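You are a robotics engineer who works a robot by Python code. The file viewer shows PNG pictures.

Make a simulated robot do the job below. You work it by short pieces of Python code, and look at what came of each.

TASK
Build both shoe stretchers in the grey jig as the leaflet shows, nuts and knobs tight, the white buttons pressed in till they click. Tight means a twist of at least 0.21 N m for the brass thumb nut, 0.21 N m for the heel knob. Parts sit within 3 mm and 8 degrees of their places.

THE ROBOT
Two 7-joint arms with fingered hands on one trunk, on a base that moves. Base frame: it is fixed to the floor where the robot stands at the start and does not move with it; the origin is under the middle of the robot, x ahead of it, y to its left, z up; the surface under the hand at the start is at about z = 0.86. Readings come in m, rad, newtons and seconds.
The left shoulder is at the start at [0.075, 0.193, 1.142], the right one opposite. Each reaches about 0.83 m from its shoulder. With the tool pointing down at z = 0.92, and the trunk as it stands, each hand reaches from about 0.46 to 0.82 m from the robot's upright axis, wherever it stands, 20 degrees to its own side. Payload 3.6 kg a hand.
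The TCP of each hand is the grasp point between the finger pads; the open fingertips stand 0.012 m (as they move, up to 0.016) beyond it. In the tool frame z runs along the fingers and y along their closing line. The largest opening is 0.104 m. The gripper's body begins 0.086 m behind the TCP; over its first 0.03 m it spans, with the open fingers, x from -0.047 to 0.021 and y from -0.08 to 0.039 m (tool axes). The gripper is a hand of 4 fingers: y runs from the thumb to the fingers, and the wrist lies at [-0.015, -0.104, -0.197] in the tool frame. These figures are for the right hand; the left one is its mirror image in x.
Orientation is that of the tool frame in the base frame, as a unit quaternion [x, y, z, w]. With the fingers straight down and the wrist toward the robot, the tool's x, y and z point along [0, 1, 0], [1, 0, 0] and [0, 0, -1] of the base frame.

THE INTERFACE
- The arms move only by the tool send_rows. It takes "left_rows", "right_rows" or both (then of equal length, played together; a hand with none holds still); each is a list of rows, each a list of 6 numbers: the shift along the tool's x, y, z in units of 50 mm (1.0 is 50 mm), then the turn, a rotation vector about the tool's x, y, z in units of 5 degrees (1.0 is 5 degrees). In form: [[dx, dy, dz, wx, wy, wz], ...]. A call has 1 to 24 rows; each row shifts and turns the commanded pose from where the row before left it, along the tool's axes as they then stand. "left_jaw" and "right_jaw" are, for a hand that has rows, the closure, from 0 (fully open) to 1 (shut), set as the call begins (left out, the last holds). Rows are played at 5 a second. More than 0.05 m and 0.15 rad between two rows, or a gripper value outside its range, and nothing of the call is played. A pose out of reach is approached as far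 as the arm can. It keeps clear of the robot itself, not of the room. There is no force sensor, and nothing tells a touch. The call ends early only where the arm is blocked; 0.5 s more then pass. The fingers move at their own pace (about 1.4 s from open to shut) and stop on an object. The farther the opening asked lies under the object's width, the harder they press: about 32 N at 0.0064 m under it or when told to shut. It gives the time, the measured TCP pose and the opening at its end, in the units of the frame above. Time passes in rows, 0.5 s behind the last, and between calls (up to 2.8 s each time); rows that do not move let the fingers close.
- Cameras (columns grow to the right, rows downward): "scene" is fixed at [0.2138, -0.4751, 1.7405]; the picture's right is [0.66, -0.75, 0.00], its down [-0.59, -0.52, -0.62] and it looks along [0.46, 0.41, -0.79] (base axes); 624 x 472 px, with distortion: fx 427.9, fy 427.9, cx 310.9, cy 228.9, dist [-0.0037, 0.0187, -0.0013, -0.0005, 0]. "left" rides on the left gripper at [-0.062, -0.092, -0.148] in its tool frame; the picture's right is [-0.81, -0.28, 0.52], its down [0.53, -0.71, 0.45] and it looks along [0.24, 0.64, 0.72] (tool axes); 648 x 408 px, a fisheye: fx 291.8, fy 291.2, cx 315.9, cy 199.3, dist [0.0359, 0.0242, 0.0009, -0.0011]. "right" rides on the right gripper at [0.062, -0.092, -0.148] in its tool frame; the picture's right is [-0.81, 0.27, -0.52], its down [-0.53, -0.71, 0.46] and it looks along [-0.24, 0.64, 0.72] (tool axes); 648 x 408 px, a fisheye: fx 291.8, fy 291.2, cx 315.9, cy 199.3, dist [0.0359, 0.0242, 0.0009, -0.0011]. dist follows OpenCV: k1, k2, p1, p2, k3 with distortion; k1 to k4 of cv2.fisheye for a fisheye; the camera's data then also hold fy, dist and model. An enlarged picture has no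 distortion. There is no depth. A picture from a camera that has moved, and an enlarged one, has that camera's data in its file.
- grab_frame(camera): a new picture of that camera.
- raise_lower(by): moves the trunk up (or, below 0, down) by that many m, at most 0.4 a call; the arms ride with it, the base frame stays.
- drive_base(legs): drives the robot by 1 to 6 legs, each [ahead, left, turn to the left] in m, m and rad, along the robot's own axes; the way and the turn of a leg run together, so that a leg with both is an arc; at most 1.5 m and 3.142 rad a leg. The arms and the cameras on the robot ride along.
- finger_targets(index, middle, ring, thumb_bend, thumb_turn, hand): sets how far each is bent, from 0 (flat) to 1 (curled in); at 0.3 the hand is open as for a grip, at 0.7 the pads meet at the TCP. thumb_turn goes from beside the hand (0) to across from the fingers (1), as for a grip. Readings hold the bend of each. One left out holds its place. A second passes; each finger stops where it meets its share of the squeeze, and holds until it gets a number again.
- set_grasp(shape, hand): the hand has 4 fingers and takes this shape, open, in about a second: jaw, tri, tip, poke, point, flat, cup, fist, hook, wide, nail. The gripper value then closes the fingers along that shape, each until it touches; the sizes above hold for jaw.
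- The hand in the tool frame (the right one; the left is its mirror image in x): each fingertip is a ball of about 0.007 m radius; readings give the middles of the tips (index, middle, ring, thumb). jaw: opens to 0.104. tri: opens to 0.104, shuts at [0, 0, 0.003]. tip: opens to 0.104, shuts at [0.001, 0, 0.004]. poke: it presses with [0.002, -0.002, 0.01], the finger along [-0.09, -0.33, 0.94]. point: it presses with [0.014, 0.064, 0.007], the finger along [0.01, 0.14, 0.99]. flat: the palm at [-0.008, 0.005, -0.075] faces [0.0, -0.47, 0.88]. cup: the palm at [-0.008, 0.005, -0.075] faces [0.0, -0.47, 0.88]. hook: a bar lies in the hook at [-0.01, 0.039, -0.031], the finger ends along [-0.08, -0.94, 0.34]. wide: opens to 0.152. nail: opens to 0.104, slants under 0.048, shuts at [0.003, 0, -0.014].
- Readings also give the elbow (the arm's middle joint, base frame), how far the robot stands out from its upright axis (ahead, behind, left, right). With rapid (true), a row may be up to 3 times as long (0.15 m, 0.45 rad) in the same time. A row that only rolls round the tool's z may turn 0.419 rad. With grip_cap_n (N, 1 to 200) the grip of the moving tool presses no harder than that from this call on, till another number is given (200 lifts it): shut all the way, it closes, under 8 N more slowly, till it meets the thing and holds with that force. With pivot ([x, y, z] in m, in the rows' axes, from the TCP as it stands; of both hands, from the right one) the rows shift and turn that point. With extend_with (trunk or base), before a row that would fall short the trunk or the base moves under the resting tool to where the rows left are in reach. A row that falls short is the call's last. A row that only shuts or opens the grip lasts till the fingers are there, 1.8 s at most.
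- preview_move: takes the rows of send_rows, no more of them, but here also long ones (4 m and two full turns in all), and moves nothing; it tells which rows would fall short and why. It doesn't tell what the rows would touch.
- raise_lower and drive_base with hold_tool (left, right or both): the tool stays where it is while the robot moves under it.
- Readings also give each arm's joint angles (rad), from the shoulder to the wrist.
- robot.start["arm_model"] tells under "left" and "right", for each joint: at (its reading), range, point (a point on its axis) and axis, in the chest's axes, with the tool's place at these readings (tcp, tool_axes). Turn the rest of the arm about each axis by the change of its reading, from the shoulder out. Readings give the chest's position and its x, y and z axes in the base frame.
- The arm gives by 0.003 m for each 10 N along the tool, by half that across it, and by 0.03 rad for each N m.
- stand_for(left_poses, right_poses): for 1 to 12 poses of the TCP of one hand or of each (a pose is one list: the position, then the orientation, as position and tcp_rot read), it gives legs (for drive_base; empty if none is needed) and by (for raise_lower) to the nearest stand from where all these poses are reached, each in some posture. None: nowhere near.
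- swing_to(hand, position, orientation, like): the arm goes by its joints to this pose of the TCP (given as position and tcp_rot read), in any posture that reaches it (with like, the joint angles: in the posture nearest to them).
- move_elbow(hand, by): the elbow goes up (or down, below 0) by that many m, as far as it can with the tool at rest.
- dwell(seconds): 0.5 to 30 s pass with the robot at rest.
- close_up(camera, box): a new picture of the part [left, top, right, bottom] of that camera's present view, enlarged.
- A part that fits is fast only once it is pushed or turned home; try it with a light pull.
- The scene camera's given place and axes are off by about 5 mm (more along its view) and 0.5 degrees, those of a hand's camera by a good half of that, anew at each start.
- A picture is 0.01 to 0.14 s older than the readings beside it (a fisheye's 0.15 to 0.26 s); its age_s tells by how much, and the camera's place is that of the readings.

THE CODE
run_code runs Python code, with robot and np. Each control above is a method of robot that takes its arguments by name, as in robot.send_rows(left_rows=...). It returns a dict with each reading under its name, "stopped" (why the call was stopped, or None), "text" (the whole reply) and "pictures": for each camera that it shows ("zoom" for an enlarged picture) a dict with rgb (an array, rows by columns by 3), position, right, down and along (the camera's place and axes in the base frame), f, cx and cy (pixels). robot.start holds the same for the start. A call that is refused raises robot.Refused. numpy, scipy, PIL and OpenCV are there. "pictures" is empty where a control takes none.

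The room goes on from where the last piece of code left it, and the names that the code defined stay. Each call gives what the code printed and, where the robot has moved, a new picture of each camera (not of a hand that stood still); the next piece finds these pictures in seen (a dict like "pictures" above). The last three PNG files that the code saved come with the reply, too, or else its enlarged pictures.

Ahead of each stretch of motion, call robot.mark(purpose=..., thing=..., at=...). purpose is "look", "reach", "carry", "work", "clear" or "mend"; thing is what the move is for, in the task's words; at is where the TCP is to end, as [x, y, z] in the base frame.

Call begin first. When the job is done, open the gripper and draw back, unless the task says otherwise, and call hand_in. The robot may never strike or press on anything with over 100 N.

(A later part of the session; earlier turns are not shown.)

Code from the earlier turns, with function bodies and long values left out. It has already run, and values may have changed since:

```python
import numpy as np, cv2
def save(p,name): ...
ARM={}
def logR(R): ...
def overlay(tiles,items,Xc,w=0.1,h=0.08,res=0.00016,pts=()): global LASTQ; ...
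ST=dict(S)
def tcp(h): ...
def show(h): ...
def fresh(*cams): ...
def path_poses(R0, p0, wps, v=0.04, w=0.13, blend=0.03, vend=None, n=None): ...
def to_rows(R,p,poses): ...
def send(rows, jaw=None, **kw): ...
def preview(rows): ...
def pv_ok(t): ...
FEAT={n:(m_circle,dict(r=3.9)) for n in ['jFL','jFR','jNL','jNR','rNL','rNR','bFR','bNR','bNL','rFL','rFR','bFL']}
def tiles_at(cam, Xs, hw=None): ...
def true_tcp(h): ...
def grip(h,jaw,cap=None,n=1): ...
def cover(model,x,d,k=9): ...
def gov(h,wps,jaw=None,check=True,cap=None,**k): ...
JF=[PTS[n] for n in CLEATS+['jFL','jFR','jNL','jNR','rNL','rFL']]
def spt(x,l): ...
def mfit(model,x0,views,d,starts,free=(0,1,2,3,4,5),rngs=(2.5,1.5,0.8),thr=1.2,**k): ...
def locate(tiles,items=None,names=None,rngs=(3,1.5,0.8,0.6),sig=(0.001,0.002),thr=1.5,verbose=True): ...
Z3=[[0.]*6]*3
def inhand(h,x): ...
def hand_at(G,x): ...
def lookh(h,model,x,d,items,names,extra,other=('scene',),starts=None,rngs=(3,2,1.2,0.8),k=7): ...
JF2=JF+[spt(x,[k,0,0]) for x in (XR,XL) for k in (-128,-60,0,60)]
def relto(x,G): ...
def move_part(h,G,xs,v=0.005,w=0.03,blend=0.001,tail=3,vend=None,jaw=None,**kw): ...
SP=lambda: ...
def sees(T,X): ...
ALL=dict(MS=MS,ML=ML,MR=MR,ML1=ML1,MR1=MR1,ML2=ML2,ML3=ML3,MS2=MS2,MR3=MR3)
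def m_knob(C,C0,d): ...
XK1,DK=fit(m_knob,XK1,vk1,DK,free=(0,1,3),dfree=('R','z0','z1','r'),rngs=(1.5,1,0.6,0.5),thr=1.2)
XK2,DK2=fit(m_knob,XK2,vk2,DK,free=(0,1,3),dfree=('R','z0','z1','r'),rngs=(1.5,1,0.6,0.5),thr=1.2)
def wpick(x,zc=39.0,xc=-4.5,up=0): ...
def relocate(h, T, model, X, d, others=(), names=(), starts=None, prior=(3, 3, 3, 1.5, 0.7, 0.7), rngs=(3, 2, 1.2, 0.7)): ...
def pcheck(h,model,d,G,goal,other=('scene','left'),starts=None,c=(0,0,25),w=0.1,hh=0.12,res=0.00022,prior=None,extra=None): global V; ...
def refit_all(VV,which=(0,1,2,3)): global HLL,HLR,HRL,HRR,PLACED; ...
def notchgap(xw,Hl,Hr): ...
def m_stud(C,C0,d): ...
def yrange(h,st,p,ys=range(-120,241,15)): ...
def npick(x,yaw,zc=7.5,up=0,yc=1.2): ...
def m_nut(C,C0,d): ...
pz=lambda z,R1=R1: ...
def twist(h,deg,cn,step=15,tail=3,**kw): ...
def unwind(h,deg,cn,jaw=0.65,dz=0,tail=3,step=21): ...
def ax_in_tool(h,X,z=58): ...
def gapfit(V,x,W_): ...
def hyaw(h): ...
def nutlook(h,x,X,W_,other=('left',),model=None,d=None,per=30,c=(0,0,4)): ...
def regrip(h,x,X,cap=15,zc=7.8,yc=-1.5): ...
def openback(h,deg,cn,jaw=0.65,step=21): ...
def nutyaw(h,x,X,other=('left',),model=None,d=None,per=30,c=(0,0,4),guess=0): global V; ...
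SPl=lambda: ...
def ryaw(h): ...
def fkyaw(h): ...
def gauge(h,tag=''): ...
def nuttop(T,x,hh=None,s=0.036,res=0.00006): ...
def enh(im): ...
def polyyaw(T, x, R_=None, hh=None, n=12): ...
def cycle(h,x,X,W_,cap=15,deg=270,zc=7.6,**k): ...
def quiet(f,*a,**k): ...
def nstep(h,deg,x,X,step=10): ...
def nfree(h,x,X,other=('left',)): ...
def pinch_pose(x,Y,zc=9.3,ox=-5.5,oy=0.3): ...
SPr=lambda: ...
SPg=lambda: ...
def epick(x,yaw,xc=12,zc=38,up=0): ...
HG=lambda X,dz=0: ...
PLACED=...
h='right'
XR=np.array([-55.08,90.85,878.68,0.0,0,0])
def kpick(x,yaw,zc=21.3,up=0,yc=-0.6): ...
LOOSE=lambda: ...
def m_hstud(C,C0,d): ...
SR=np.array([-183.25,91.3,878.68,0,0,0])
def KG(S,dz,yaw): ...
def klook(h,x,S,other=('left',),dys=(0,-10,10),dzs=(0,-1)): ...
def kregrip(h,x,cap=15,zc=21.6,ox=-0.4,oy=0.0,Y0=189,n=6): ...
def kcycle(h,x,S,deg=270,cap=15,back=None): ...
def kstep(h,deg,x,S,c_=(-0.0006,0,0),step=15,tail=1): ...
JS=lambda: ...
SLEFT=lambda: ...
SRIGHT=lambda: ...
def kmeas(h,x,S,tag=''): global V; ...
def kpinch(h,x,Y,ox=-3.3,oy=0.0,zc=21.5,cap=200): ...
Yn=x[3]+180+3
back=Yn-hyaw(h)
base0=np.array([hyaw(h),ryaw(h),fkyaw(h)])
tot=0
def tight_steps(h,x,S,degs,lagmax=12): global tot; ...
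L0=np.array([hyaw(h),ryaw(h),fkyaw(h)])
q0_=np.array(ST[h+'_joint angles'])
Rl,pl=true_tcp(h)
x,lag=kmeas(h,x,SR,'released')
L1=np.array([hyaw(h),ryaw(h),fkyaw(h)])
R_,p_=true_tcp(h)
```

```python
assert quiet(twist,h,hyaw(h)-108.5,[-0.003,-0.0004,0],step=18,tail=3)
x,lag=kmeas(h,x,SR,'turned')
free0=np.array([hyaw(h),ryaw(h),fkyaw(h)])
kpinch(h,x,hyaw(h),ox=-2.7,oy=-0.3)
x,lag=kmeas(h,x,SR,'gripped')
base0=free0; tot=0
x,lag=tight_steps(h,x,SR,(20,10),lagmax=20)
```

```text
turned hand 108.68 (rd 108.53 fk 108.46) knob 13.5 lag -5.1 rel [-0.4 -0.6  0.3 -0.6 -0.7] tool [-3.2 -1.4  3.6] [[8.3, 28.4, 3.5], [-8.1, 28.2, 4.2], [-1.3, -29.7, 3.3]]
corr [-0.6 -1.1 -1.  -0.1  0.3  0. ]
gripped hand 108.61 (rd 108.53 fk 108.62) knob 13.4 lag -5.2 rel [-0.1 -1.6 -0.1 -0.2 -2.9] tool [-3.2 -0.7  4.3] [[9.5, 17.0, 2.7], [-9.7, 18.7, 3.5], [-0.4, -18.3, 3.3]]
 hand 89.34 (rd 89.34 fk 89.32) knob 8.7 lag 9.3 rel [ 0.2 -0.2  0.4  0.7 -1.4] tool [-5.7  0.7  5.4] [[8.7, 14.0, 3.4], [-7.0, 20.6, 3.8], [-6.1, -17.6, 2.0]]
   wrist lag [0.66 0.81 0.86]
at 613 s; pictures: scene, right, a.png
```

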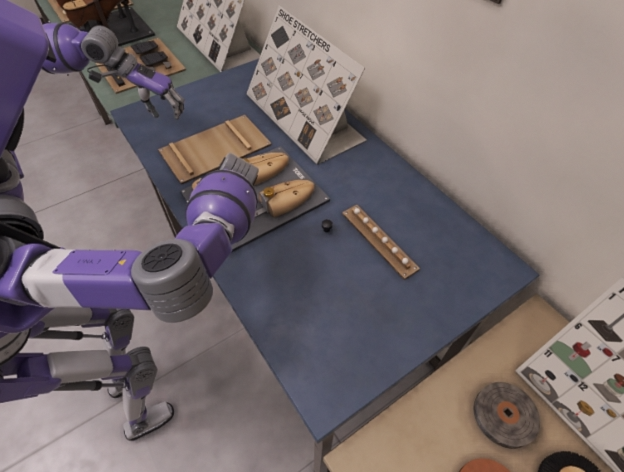

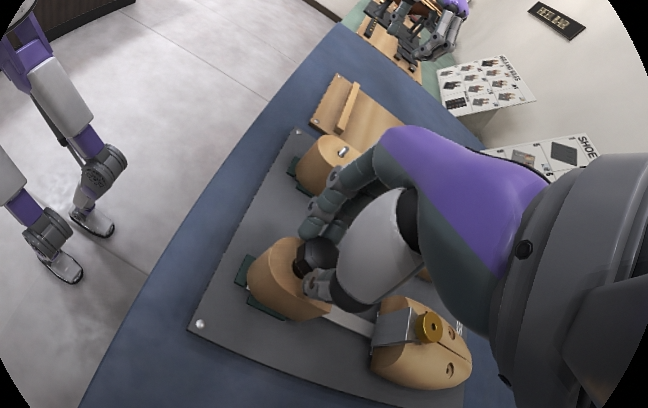

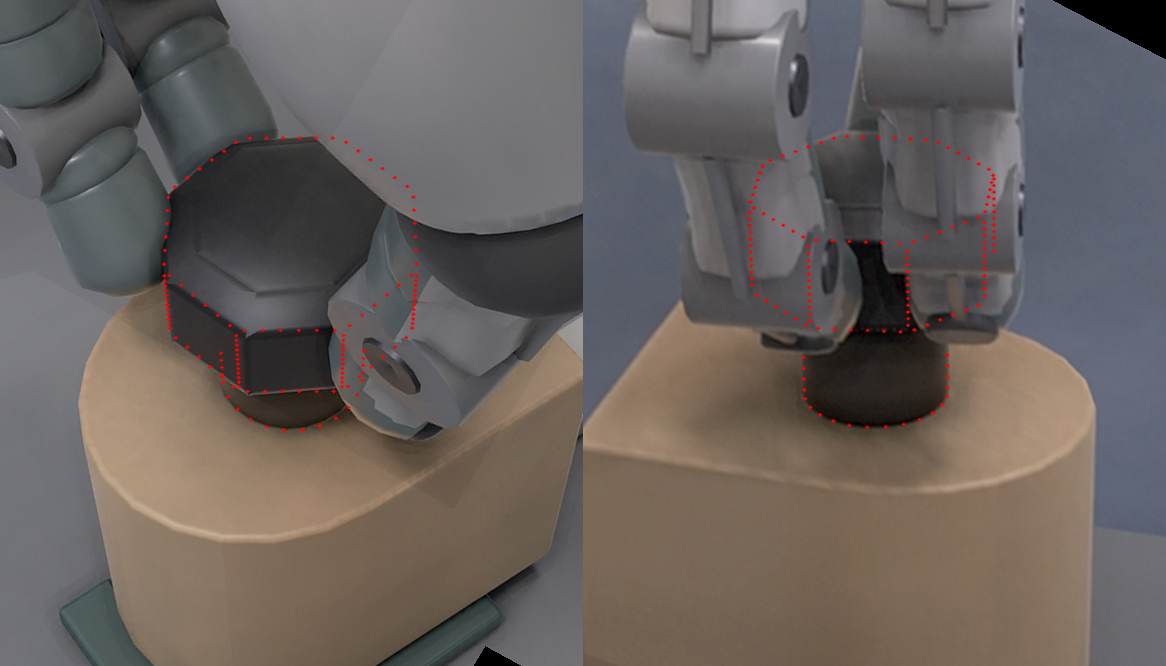

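```python
def spring(h,x,S,jaw=0.60):
    L0=np.array([hyaw(h),ryaw(h),fkyaw(h)]); q0_=np.array(ST[h+'_joint angles']); Rl,pl=true_tcp(h); Rr,pr=tcp(h)
    quiet(grip,h,jaw,n=3)
    x,lag=kmeas(h,x,S,'released')
    L1=np.array([hyaw(h),ryaw(h),fkyaw(h)]); print('spring',np.round(L0-L1,2),'Nm',np.round(np.radians(L0-L1)/0.03,2)); print(np.round(q0_-np.array(ST[h+'_joint angles']),4))
    R_,p_=true_tcp(h); print('rot in tool',np.round(np.degrees(logR(R_.T@Rl)),2),'shift',np.round(R_.T@(pl-p_)*1000,2))
    R_,p_=tcp(h); print('readings   ',np.round(np.degrees(logR(R_.T@Rr)),2),'shift',np.round(R_.T@(pr-p_)*1000,2)); return x
x=spring(h,x,SR)
A=ARM['right']; print({k:np.round(v,3).tolist() for k,v in A.items() if not isinstance(v,(str,dict))})
```

```text
released hand 88.72 (rd 88.77 fk 88.70) knob 13.6 lag 14.9 rel [-0.1 -0.5  0.4  0.2  0.4] tool [-3.7 -0.5  5.6] [[8.7, 28.3, 4.3], [-8.8, 28.0, 3.8], [0.3, -28.3, 3.1]]
spring [0.61 0.57 0.62] Nm [0.36 0.33 0.36]
[-0.002  0.     0.002 -0.002  0.003 -0.007 -0.012]
rot in tool [ 0.01  0.09 -0.61] shift [ 1.66 -1.01  0.24]
readings    [-0.11  0.02 -0.57] shift [-0.94 -0.36  0.89]
{'at': [1.552, 0.927, -0.419, 2.367, 1.158, -2.01, 0.962], 'lo': [-1.152, -0.401, -2.566, 0.035, -2.862, -2.007, -3.002], 'hi': [2.967, 2.566, 2.566, 2.513, 2.862, 2.007, 3.002], 'pt': [[0.02, -0.125, 0.0], [0.02, -0.193, 0.0], [0.076, -0.268, -0.001], [0.217, -0.435, 0.023], [0.219, -0.378, 0.101], [0.182, -0.232, 0.226], [0.233, -0.232, 0.205]], 'ax': [[0.0, -1.0, 0.0], [-0.019, 0.0, -1.0], [0.6, -0.8, -0.012], [-0.722, -0.549, 0.421], [-0.19, 0.743, 0.642], [0.319, -0.572, 0.756], [0.921, -0.0, -0.389]], 'tcp': [0.371, -0.217, 0.108], 'R': [[0.0, 0.865, 0.501], [1.0, -0.0, -0.0], [0.0, 0.501, -0.865]]}
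at 614 s; pictures: scene, right, a.png
```

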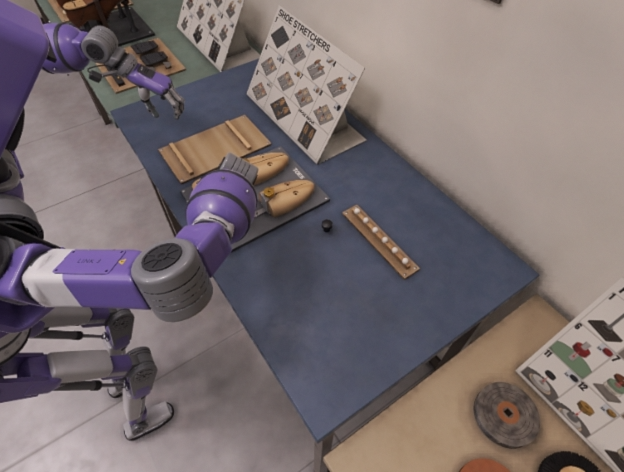

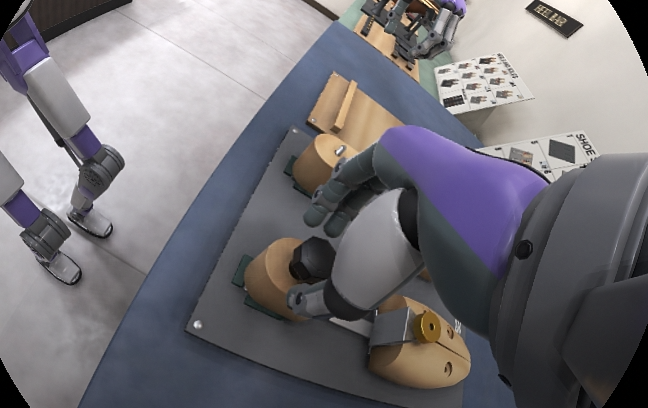

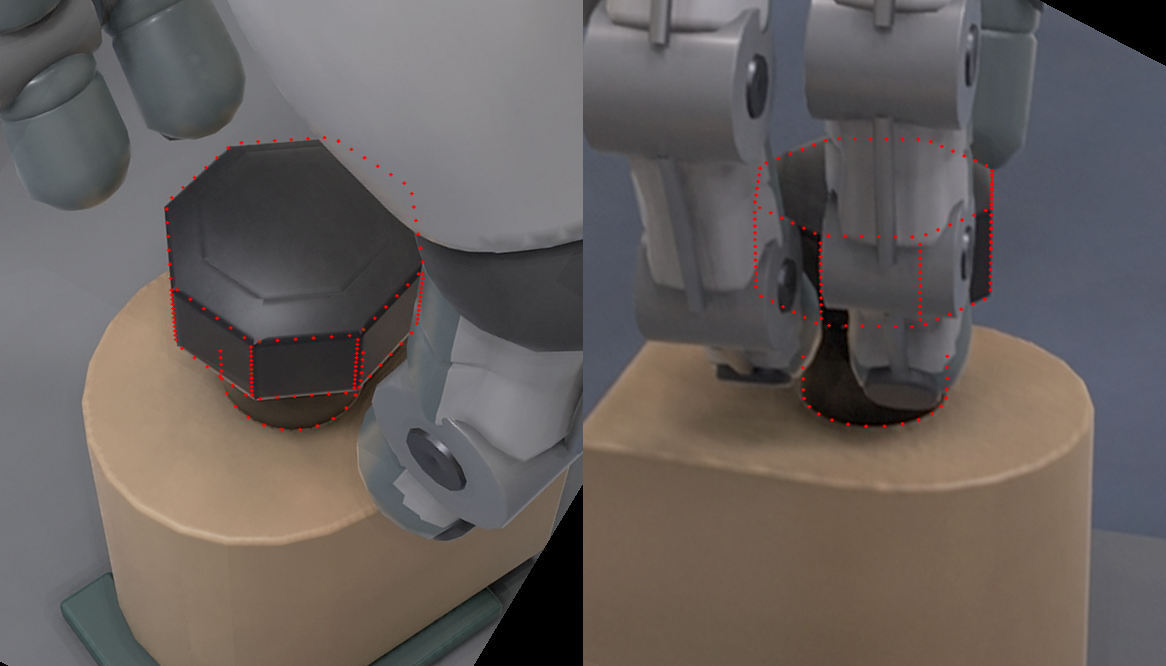

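```python
KR_=np.array(x); KR_[4:]=0; PLACED.append((m_knob,KR_,DK))
robot.mark(purpose='reach',thing='heel knob',at=[float(v) for v in kpick(XK2,47.3)[0]])
p1,R1=kpick(XK2,47.3,up=24)
R0,p0=true_tcp(h)
pa=p0+[0,0,0.035]; pb=np.array([*(p1[:2]+0.2*(p0[:2]-p1[:2])),0.962])
rows=to_rows(R0,p0,path_poses(R0,p0,[(pa,R0),(pb,R1),(p1,R1)],v=0.04,w=0.14,blend=0.02))+Z3
t=preview({h:rows}); print(t); assert pv_ok(t)
send({h:rows},{h:1-0.046/0.104}); fresh(h); show(h)
LOOSE=lambda: []
y,V=lookh(h,m_knob,XK2,DK,SP(),[n for n in FEAT if n[0] in 'jr'],list(JF2)+list(JF),other=(),k=4)
print(y-XK2)
y=mfit(m_knob,np.r_[XK2[:2],861.8,XK2[3],0,0],V,DK,[np.r_[dx,dy,0,dw,0,0] for dx in (-1,1) for dy in (-1,1) for dw in (-2,2)],free=(0,1,3),rngs=(2,1.5,1,0.7)); print(y)
save(np.hstack([overlay(v,[(m_knob,y,DK)],spt(y,[0,0,15]),0.07,0.07,0.00012) for v in V]),'a.png')
```

```text
every row is in reach
right fingertips at the last pose, as now bent (base frame): [[0.778, -0.034, 0.908], [0.788, -0.049, 0.908], [0.767, -0.081, 0.968], [0.735, -0.073, 0.909]]
right tcp [ 30.7 -52.  912.3] yaw,tilt,side [47.33  0.01 -0.26] w 0.0447 bend [0.52, 0.52, 0.95, 0.53, 1.0] q [2.183, 0.607, -1.979, 0.798, 2.374, -0.902, -0.897] t 617.1
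locate r216 [-0.5 -1.6  0.4 -1.8 -1.2 -2.1] 757/1214 in true tcp [ 31.3 -50.  912.2]
fit [[31.74, -47.77, 860.75, 49.79, 0.76, 2.23]] {} ['120/146 in, med 0.06']
[-0.5748  0.9659 -1.0537  2.5082  0.7634  2.2258]
fit [[32.06, -48.26, 861.8, 49.95, 0.0, 0.0]] {} ['105/146 in, med 0.13']
[ 32.0556 -48.2607 861.8     49.9479   0.       0.    ]
at 617 s; pictures: scene, right, a.png
```

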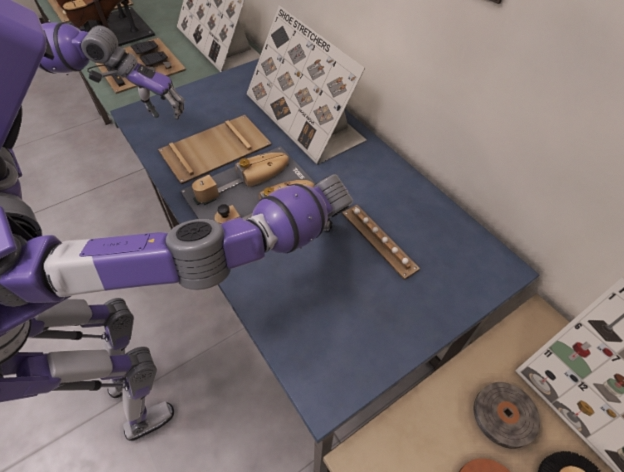

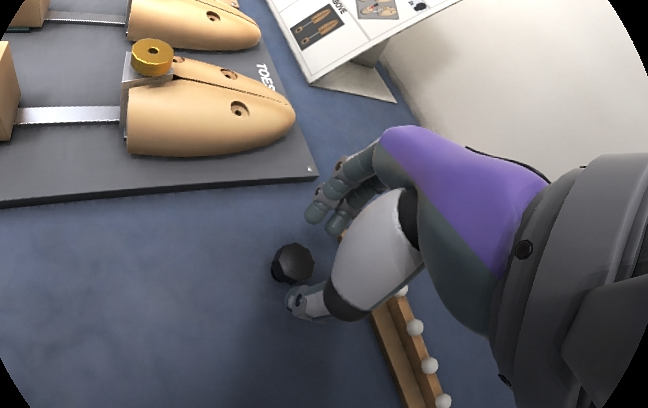

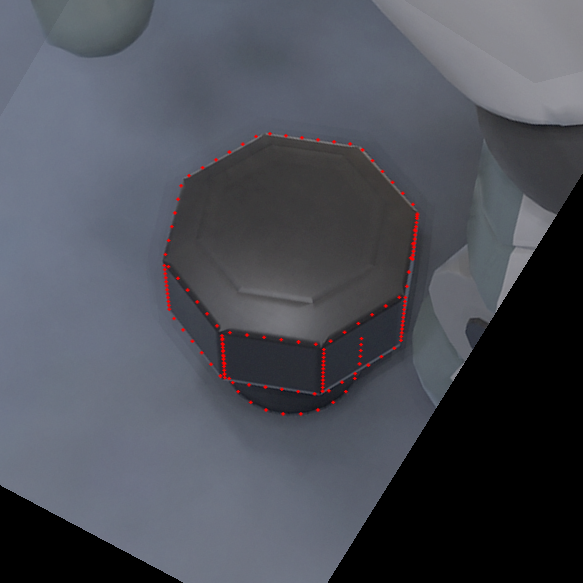

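```python
BP0=[np.array([122,-58-38.2*i,887,0,0,0.]) for i in range(6)]
ALL['K2']=tiles_at(h,[spt(b,[0,0,0]) for b in BP0]+[spt(b,[0,0,-15]) for b in BP0]+[spt(XR,[68,-21,30]),spt(XR,[68,21,30]),spt(XR,[21,26,35])])
print(len(ALL['K2']))
p1,R1=kpick(y,49.8,zc=21.3)
gov(h,[(p1+[0,0,0.008],R1),(p1,R1)],v=0.008,vend=0.003,jaw=1-0.040/0.104,blend=0.002)
fresh(h); T=tiles_at(h,list(cover(m_knob,y,DK,4))+list(JF2)+list(JF)); locate(T,SP(),[n for n in FEAT if n[0] in 'jr'],rngs=(4,2.5,1.5,0.8,0.6)); V=[T]
y=mfit(m_knob,y,V,DK,[np.r_[dx,dy,0,0,0,0] for dx in (-1,1) for dy in (-1,1)],free=(0,1,3),rngs=(2,1.5,1,0.7)); print(y)
R,p=true_tcp(h); print('knob in tool',np.round(R.T@(spt(y,[0,0,21.3])-p)*1000,1))
ALL['K2b']=tiles_at(h,[spt(b,[0,0,0]) for b in BP0]+[spt(b,[0,0,-15]) for b in BP0])
save(np.hstack([overlay(v,[(m_knob,y,DK)],spt(y,[0,0,15]),0.07,0.07,0.00012) for v in V]),'a.png')
```

```text
5
right tcp [ 33.  -48.3 887. ] yaw,tilt,side [49.37 -0.1  -0.31] w 0.0402 bend [0.54, 0.55, 0.95, 0.54, 1.0] q [2.108, 0.567, -1.932, 0.709, 2.386, -0.922, -0.981] t 618.6
locate r217 [ 0.5 -2.6  0.4 -1.1  1.2 -1.4] 439/617 in true tcp [ 34.1 -47.2 888.1]
fit [[32.0, -48.33, 861.8, 49.51, 0.0, 0.0]] {} ['106/146 in, med 0.12']
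[ 31.9977 -48.3322 861.8     49.5054   0.       0.    ]
knob in tool [ 0.9 -2.3  5. ]
at 619 s; pictures: scene, right, a.png
```

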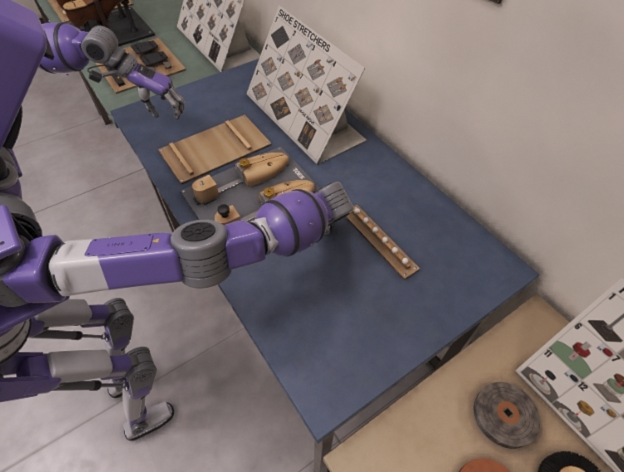

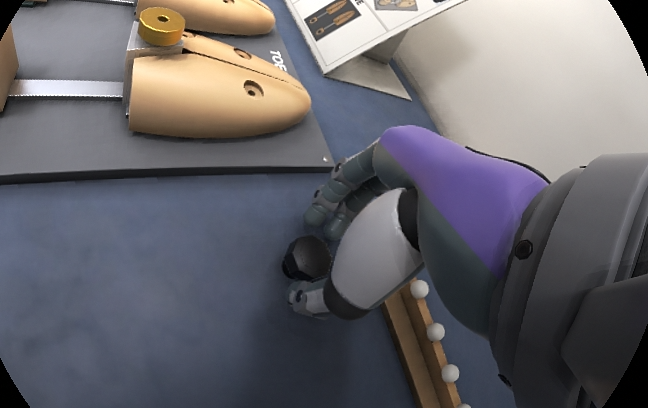

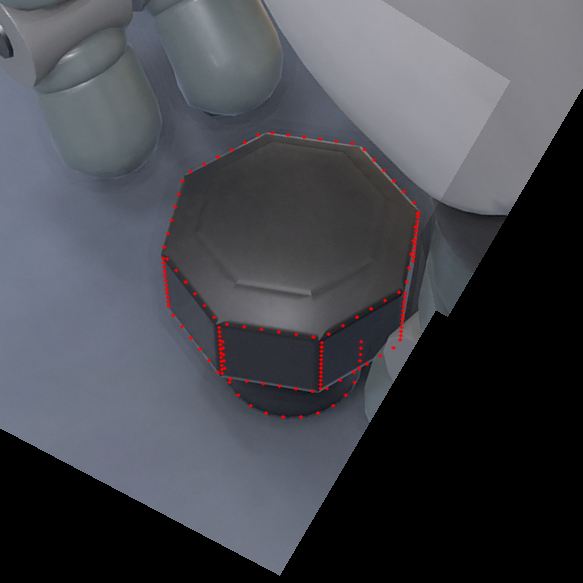

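```python
R,p=true_tcp(h); p1,R1=pinch_pose(y,y[3],zc=21.5,ox=0.0,oy=-0.3); rows=to_rows(R,p,[(p1,R1)]); print(np.round(np.array(rows[0])*[50,50,50,5,5,5],1))
send({h:rows+[[0.]*6]*7},{h:1.0},grip_cap_n=15); fresh(h); show(h); print(ST[h+'_fingertips'])
T=tiles_at(h,list(cover(m_knob,y,DK,4))+list(JF2)+list(JF)); locate(T,SP(),[n for n in FEAT if n[0] in 'jr'],rngs=(4,2.5,1.5,0.8,0.6)); V=[T]
y1=mfit(m_knob,y,V,DK,[np.r_[dx,dy,0,dw,0,0] for dx in (-1,1) for dy in (-1,1) for dw in (-3,3)],free=(0,1,3),rngs=(2,1.5,1,0.7)); print(y1)
R,p=true_tcp(h); print('knob in tool',np.round(R.T@(spt(y1,[0,0,21.3])-p)*1000,1))
save(np.hstack([overlay(v,[(m_knob,y1,DK)],spt(y1,[0,0,15]),0.07,0.07,0.00012) for v in V]),'a.png')
```

```text
[ 0.9 -2.   1.2 -0.2  0.4 -0.2]
right tcp [ 31.5 -49.8 885. ] yaw,tilt,side [49.89 -0.21  0.15] w 0.0218 bend [0.63, 0.63, 1.0, 0.6, 1.0] q [2.103, 0.567, -1.925, 0.698, 2.391, -0.937, -0.995] t 620.4
[[0.0092, 0.0162, 0.0041], [-0.009, 0.0158, 0.0032], [-0.024, -0.0062, -0.0624], [0.0006, -0.0214, 0.003]]
locate r218 [ 0.7 -0.8  0.   0.1  1.2 -1.9] 774/1282 in true tcp [ 32.  -47.9 886.3]
fit [[31.1, -49.36, 861.8, 51.21, 0.0, 0.0]] {} ['82/146 in, med 0.22']
[ 31.1013 -49.3599 861.8     51.2131   0.       0.    ]
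knob in tool [-0.3 -1.7  3.2]
at 620 s; pictures: scene, right, a.png
```

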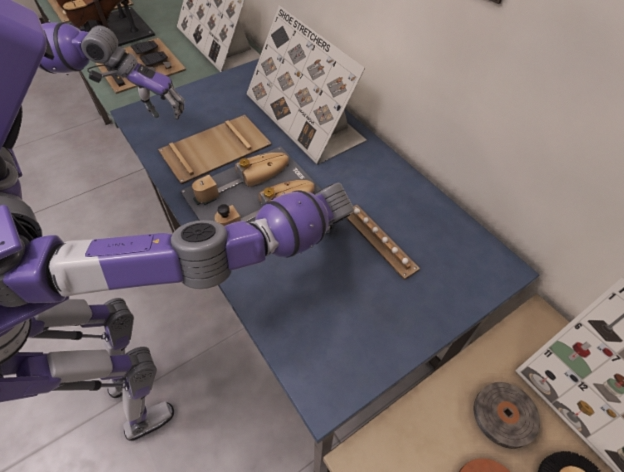

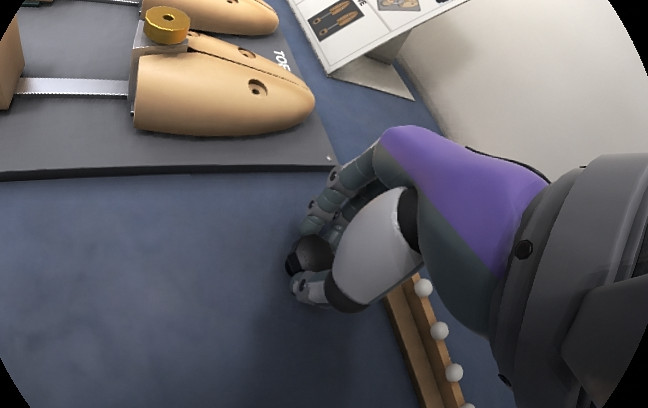

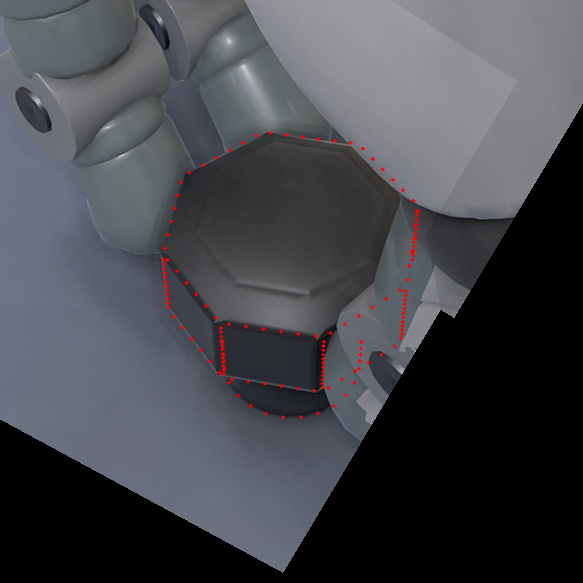

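```python
y1[3]=50.0
G=inhand(h,y1)
SL=np.array([-183.6,222.6,878.68,0,0,0])
robot.mark(purpose='carry',thing='heel knob',at=[float(v) for v in hand_at(G,KG(SL,51.7,200))[0]])
xs_=[np.array([27,-44,920,50,0,0.]),np.array([-15,12,960,62,0,0.]),np.array([-90,105,963,125,0,0.]),np.array([-168,202,958,192,0,0.]),KG(SL,64,200)]
R,p=true_tcp(h); rows=to_rows(R,p,path_poses(R,p,[hand_at(G,x_) for x_ in xs_],v=0.035,w=0.145,blend=0.025,vend=0.006))
print(len(rows)); t=preview({h:rows}); print(t); assert pv_ok(t)
move_part(h,G,xs_,v=0.035,w=0.145,blend=0.025,vend=0.006,tail=3)
x=pcheck(h,m_knob,DK,G,KG(SL,47.1,0),c=(0,0,8),other=('left',),w=0.07,hh=0.08,res=0.00012,starts=[np.r_[0,0,dz,dw,0,0] for dz in (-1,1) for dw in (-4,0,4)])
xs=mfit(m_hstud,SL,V[:2],{'z0':48},[np.zeros(6)],free=(0,1),rngs=(1.5,1,0.7)); print(xs)
print(robot.preview_move(right_rows=[[0,0,0,0,0,3.0]]*19)['text'])
```

```text
23
every row is in reach
right fingertips at the last pose, as now bent (base frame): [[0.601, 0.249, 0.964], [0.599, 0.267, 0.964], [0.619, 0.284, 1.031], [0.637, 0.261, 0.965]]
right tcp [-183.5  219.3  968. ] yaw,tilt,side [-160.66   -0.5    -0.3 ] w 0.0217 bend [0.63, 0.63, 1.0, 0.6, 1.0] q [2.225, -0.045, -1.752, 0.935, 2.19, -2.007, -2.44] t 626.0
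locate r219 [ 0.1  0.7 -1.3  2.6  0.4 -2. ] 852/1313 in true tcp [-184.8  220.7  967.5]
locate l150 [ 1.5 -0.5  1.1  1.8 -1.7  1.1] 982/1570 in true tcp [-168.5  452.   998.1]
fit [[-183.72, 221.8, 943.13, -163.26, 0.59, -1.43]] {} ['93/146 in, med 0.18', '106/146 in, med 0.12']
rel [  -0.12   -0.8    17.35 -163.26    0.59   -1.43] in-hand change [ 0.29 -0.26  0.12 -3.05  0.64 -0.94] [[0.008, 0.0159, 0.0035], [-0.0087, 0.0162, 0.0033], [-0.0245, -0.0041, -0.0655], [0.0006, -0.0214, 0.003]]
fit [[-183.43, 222.82, 878.68, 0.0, 0.0, 0.0]] {} ['15/28 in, med 0.27', '25/28 in, med 0.04']
[-183.4283  222.8195  878.68      0.        0.        0.    ]
every row is in reach
right fingertips at the last pose, as now bent (base frame): [[0.621, 0.242, 0.964], [0.604, 0.245, 0.965], [0.591, 0.267, 1.034], [0.619, 0.28, 0.965]]
at 626 s; pictures: scene, right, a.png
```

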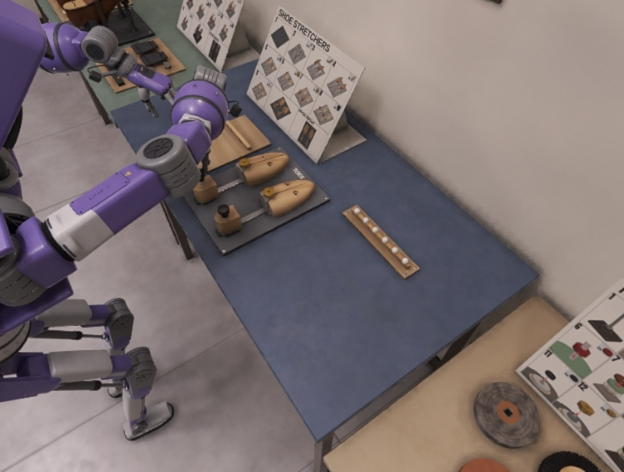

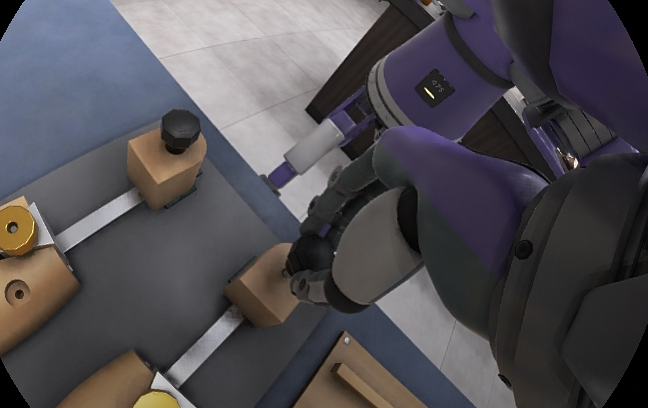

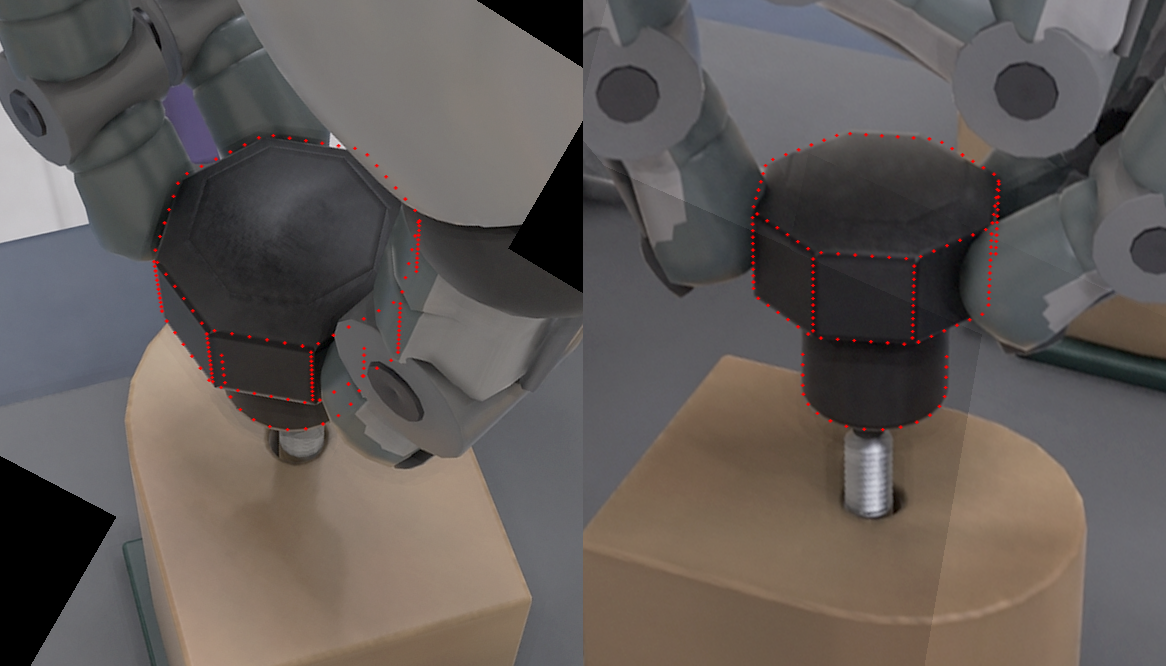

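```python
KST=SRIGHT
SL=np.array([-183.45,222.8,878.68,0,0,0])
G=inhand(h,x); yw=x[3]
move_part(h,G,[KG(SL,60.5,yw)],v=0.002,w=0.02,tail=3)
x=pcheck(h,m_knob,DK,G,KG(SL,47.1,0),c=(0,0,8),other=('left',),w=0.07,hh=0.08,res=0.00012)
r_=relto(x,KG(SL,47.1,0))
if np.hypot(r_[0],r_[1])<1.6:
    G=inhand(h,x)
    move_part(h,G,[KG(SL,59.5,yw),KG(SL,55,yw)],v=0.002,w=0.02,tail=2)
    x=pcheck(h,m_knob,DK,G,KG(SL,47.1,0),c=(0,0,8),other=('left',),w=0.07,hh=0.08,res=0.00012)
```

```text
right tcp [-184.8  221.7  964.8] yaw,tilt,side [-160.5     0.14    1.21] w 0.0217 bend [0.63, 0.63, 1.0, 0.6, 1.0] q [2.25, -0.077, -1.81, 0.909, 2.225, -2.002, -2.449] t 627.5
locate r220 [ 0.4  0.1 -1.   2.3  0.8 -1.3] 813/1313 in true tcp [-184.9  222.7  964.7]
locate l151 [ 1.8 -0.3  0.8  2.2 -1.7 -0.2] 991/1589 in true tcp [-168.9  452.   998.2]
fit [[-183.87, 223.2, 940.23, -163.26, 0.19, 0.08]] {} ['96/146 in, med 0.18', '104/146 in, med 0.14']
rel [  -0.42    0.4    14.45 -163.26    0.19    0.08] in-hand change [ 0.04 -0.05 -0.08  0.04 -0.06 -0.05] [[0.008, 0.0159, 0.0035], [-0.0089, 0.0153, 0.0041], [-0.0245, -0.0041, -0.0655], [0.0006, -0.0214, 0.003]]
right tcp [-183.2  222.2  957.3] yaw,tilt,side [-160.5     0.14    1.21] w 0.0216 bend [0.63, 0.63, 1.0, 0.62, 1.0] q [2.236, -0.077, -1.812, 0.904, 2.213, -1.997, -2.456] t 629.1
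locate r221 [-0.   0.2  0.3  2.8  2.  -1.9] 814/1232 in true tcp [-183.8  221.9  956.9]
locate l152 [ 1.7 -0.4  1.   2.1 -1.9  0.3] 945/1508 in true tcp [-168.7  452.1  998.1]
fit [[-182.74, 222.51, 932.36, -160.95, 0.64, 0.88]] {} ['88/146 in, med 0.19', '109/146 in, med 0.12']
rel [   0.71   -0.29    6.58 -160.95    0.64    0.88] in-hand change [-0.02 -0.05 -0.07  2.3   0.52  0.83] [[0.008, 0.0159, 0.0035], [-0.0091, 0.0165, 0.004], [-0.0245, -0.0041, -0.0655], [-0.0002, -0.0211, 0.0034]]
at 629 s; pictures: scene, right, a.png
```

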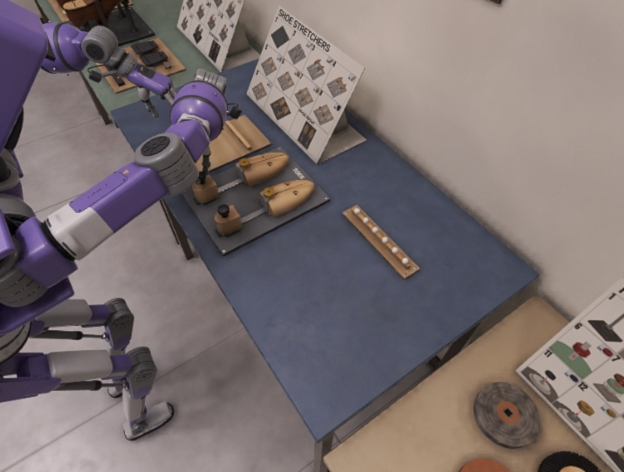

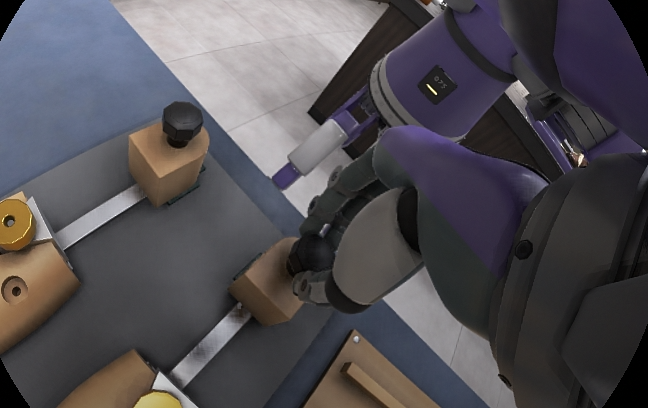

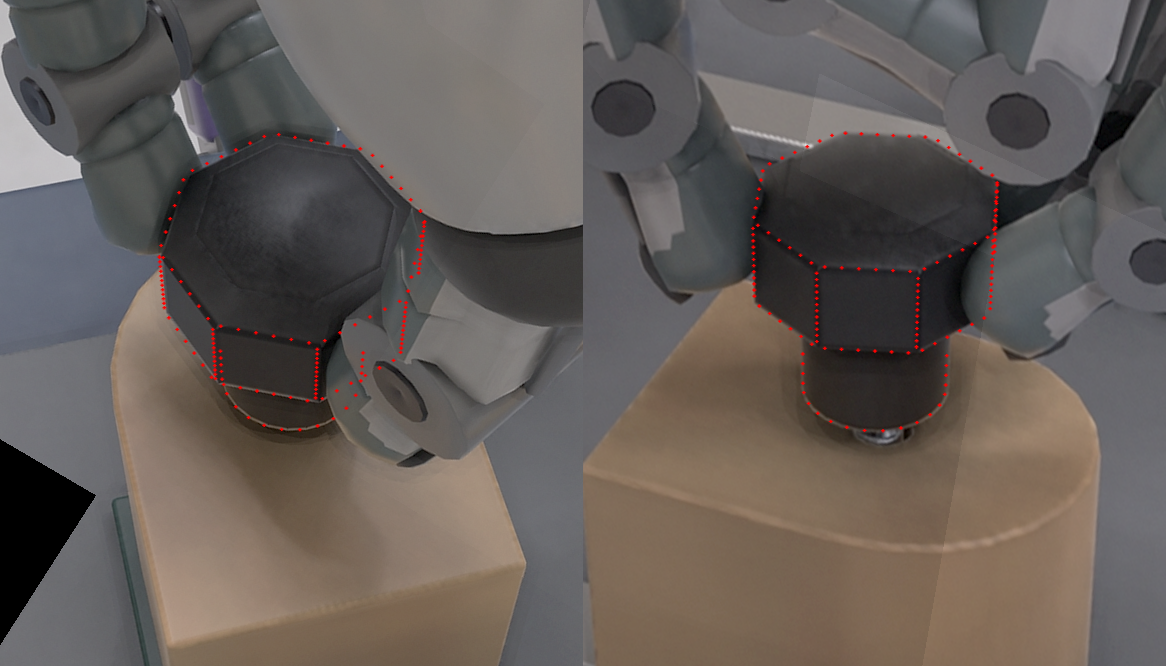

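```python
fresh(h); show(h); print(ST['time'])
x=pcheck(h,m_knob,DK,inhand(h,x),KG(SL,47.1,0),c=(0,0,8),other=('left',),w=0.07,hh=0.08,res=0.00012)
r_=relto(x,KG(SL,47.1,0))
if 5.5<r_[2]<7.8 and np.hypot(r_[0],r_[1])<1.5:
    G=inhand(h,x)
    move_part(h,G,[KG(SL,47.1+3.7,x[3])],v=0.0015,w=0.02,tail=2)
    x=pcheck(h,m_knob,DK,G,KG(SL,47.1,0),c=(0,0,8),other=('left',),w=0.07,hh=0.08,res=0.00012)
print(np.round(ax_in_tool(h,SL,72)*1000,1),hyaw(h))
```

```text
right tcp [-183.2  222.2  957.3] yaw,tilt,side [-160.5     0.14    1.21] w 0.0216 bend [0.63, 0.63, 1.0, 0.62, 1.0] q [2.236, -0.077, -1.812, 0.904, 2.213, -1.997, -2.456] t 629.1
629.1
locate r221 [-0.   0.2  0.3  2.9  2.  -1.8] 816/1228 in true tcp [-183.8  222.   956.9]
locate l152 [ 1.7 -0.5  1.   2.  -2.   0.3] 941/1524 in true tcp [-168.8  452.   998.1]
fit [[-182.76, 222.51, 932.34, -160.91, 0.58, 0.87]] {} ['88/146 in, med 0.19', '116/146 in, med 0.13']
rel [   0.69   -0.29    6.56 -160.91    0.58    0.87] in-hand change [ 0.02 -0.01 -0.02  0.05 -0.05 -0.01] [[0.008, 0.0159, 0.0035], [-0.0091, 0.0165, 0.004], [-0.0245, -0.0041, -0.0655], [-0.0002, -0.0211, 0.0034]]
right tcp [-183.6  221.1  953.6] yaw,tilt,side [-160.66    0.99    0.28] w 0.0221 bend [0.63, 0.63, 1.0, 0.59, 1.0] q [2.222, -0.08, -1.808, 0.883, 2.217, -2.007, -2.471] t 630.4
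locate r222 [ 0.2 -0.4 -0.6  4.3  1.4 -0.3] 594/944 in true tcp [-184.1  222.3  955. ]
locate l153 [ 1.4 -0.   0.9  2.6 -1.2  0.1] 949/1524 in true tcp [-168.7  452.3  998.1]
fit [[-183.4, 223.07, 930.26, -163.02, 0.47, -0.93]] {} ['85/146 in, med 0.17', '105/146 in, med 0.12']
rel [   0.05    0.27    4.48 -163.02    0.47   -0.93] in-hand change [-0.19  0.09 -0.12 -2.03  0.9  -0.89] [[0.0084, 0.0178, 0.0041], [-0.0091, 0.0165, 0.0039], [-0.0245, -0.0041, -0.0655], [-0.0008, -0.0208, 0.0018]]
[-0.3 -0.8  4.3] -160.51112778158
at 630 s; pictures: scene, a.png
```

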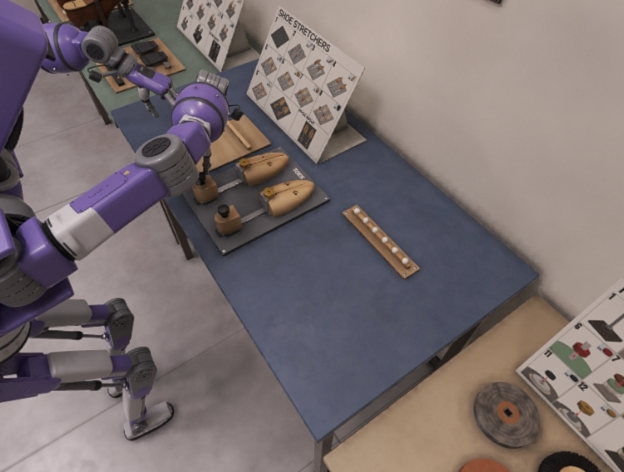

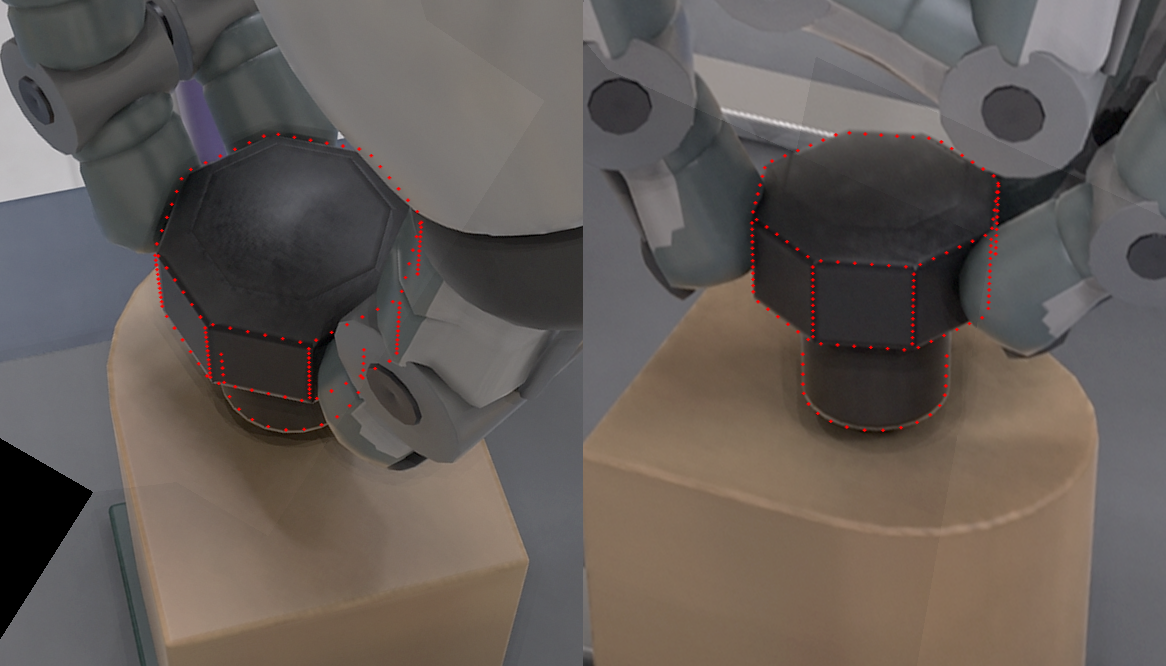

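```python
robot.mark(purpose='work',thing='heel knob',at=[float(v) for v in true_tcp(h)[1]])
k0=x[3]; cnk=[-0.0003,-0.0010,0]
assert twist(h,280,cnk,tail=3,step=18); print(ST[h+'_fingertips'])
x=x+[0,0,-0.78,-280,0,0]; x[3]=(x[3]+180)%360-180
x=klook(h,x,SL); TOT=(k0-x[3])%360; print('total',TOT,np.round(ax_in_tool(h,SL,72)*1000,1),hyaw(h))
```

```text
right tcp [-182.9  220.6  955.2] yaw,tilt,side [-80.07   0.61  -0.89] w 0.0199 bend [0.62, 0.63, 1.0, 0.6, 1.0] q [2.32, -0.051, -1.81, 1.424, 1.635, -1.99, 2.794] t 634.8
[[0.0084, 0.0178, 0.0041], [-0.0091, 0.0165, 0.0039], [-0.0245, -0.0041, -0.0655], [-0.0001, -0.0206, 0.0026]]
locate r223 [ 0.6  0.2  1.2  1.2 -3.3  2.2] 1140/1655 in true tcp [-182.8  221.6  954.8]
locate l154 [ 1.5 -0.5  0.1  0.6 -1.   0.3] 1123/1639 in true tcp [-169.4  452.5  998.8]
fit [[-183.11, 222.64, 929.39, -76.79, 0.38, 0.48]] {} ['89/134 in, med 0.19', '68/146 in, med 0.24']
rel [  0.34  -0.16   3.61 -76.79   0.38   0.48] in-hand change [-0.34  0.3   0.8   6.19 -0.19  1.12] [[0.0084, 0.0178, 0.0041], [-0.0091, 0.0165, 0.0039], [-0.0245, -0.0041, -0.0655], [-0.0001, -0.0206, 0.0026]]
total 273.77133137283977 [-0.4 -1.3  4.1] -79.98519562087805
at 635 s; pictures: scene, right, a.png
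```

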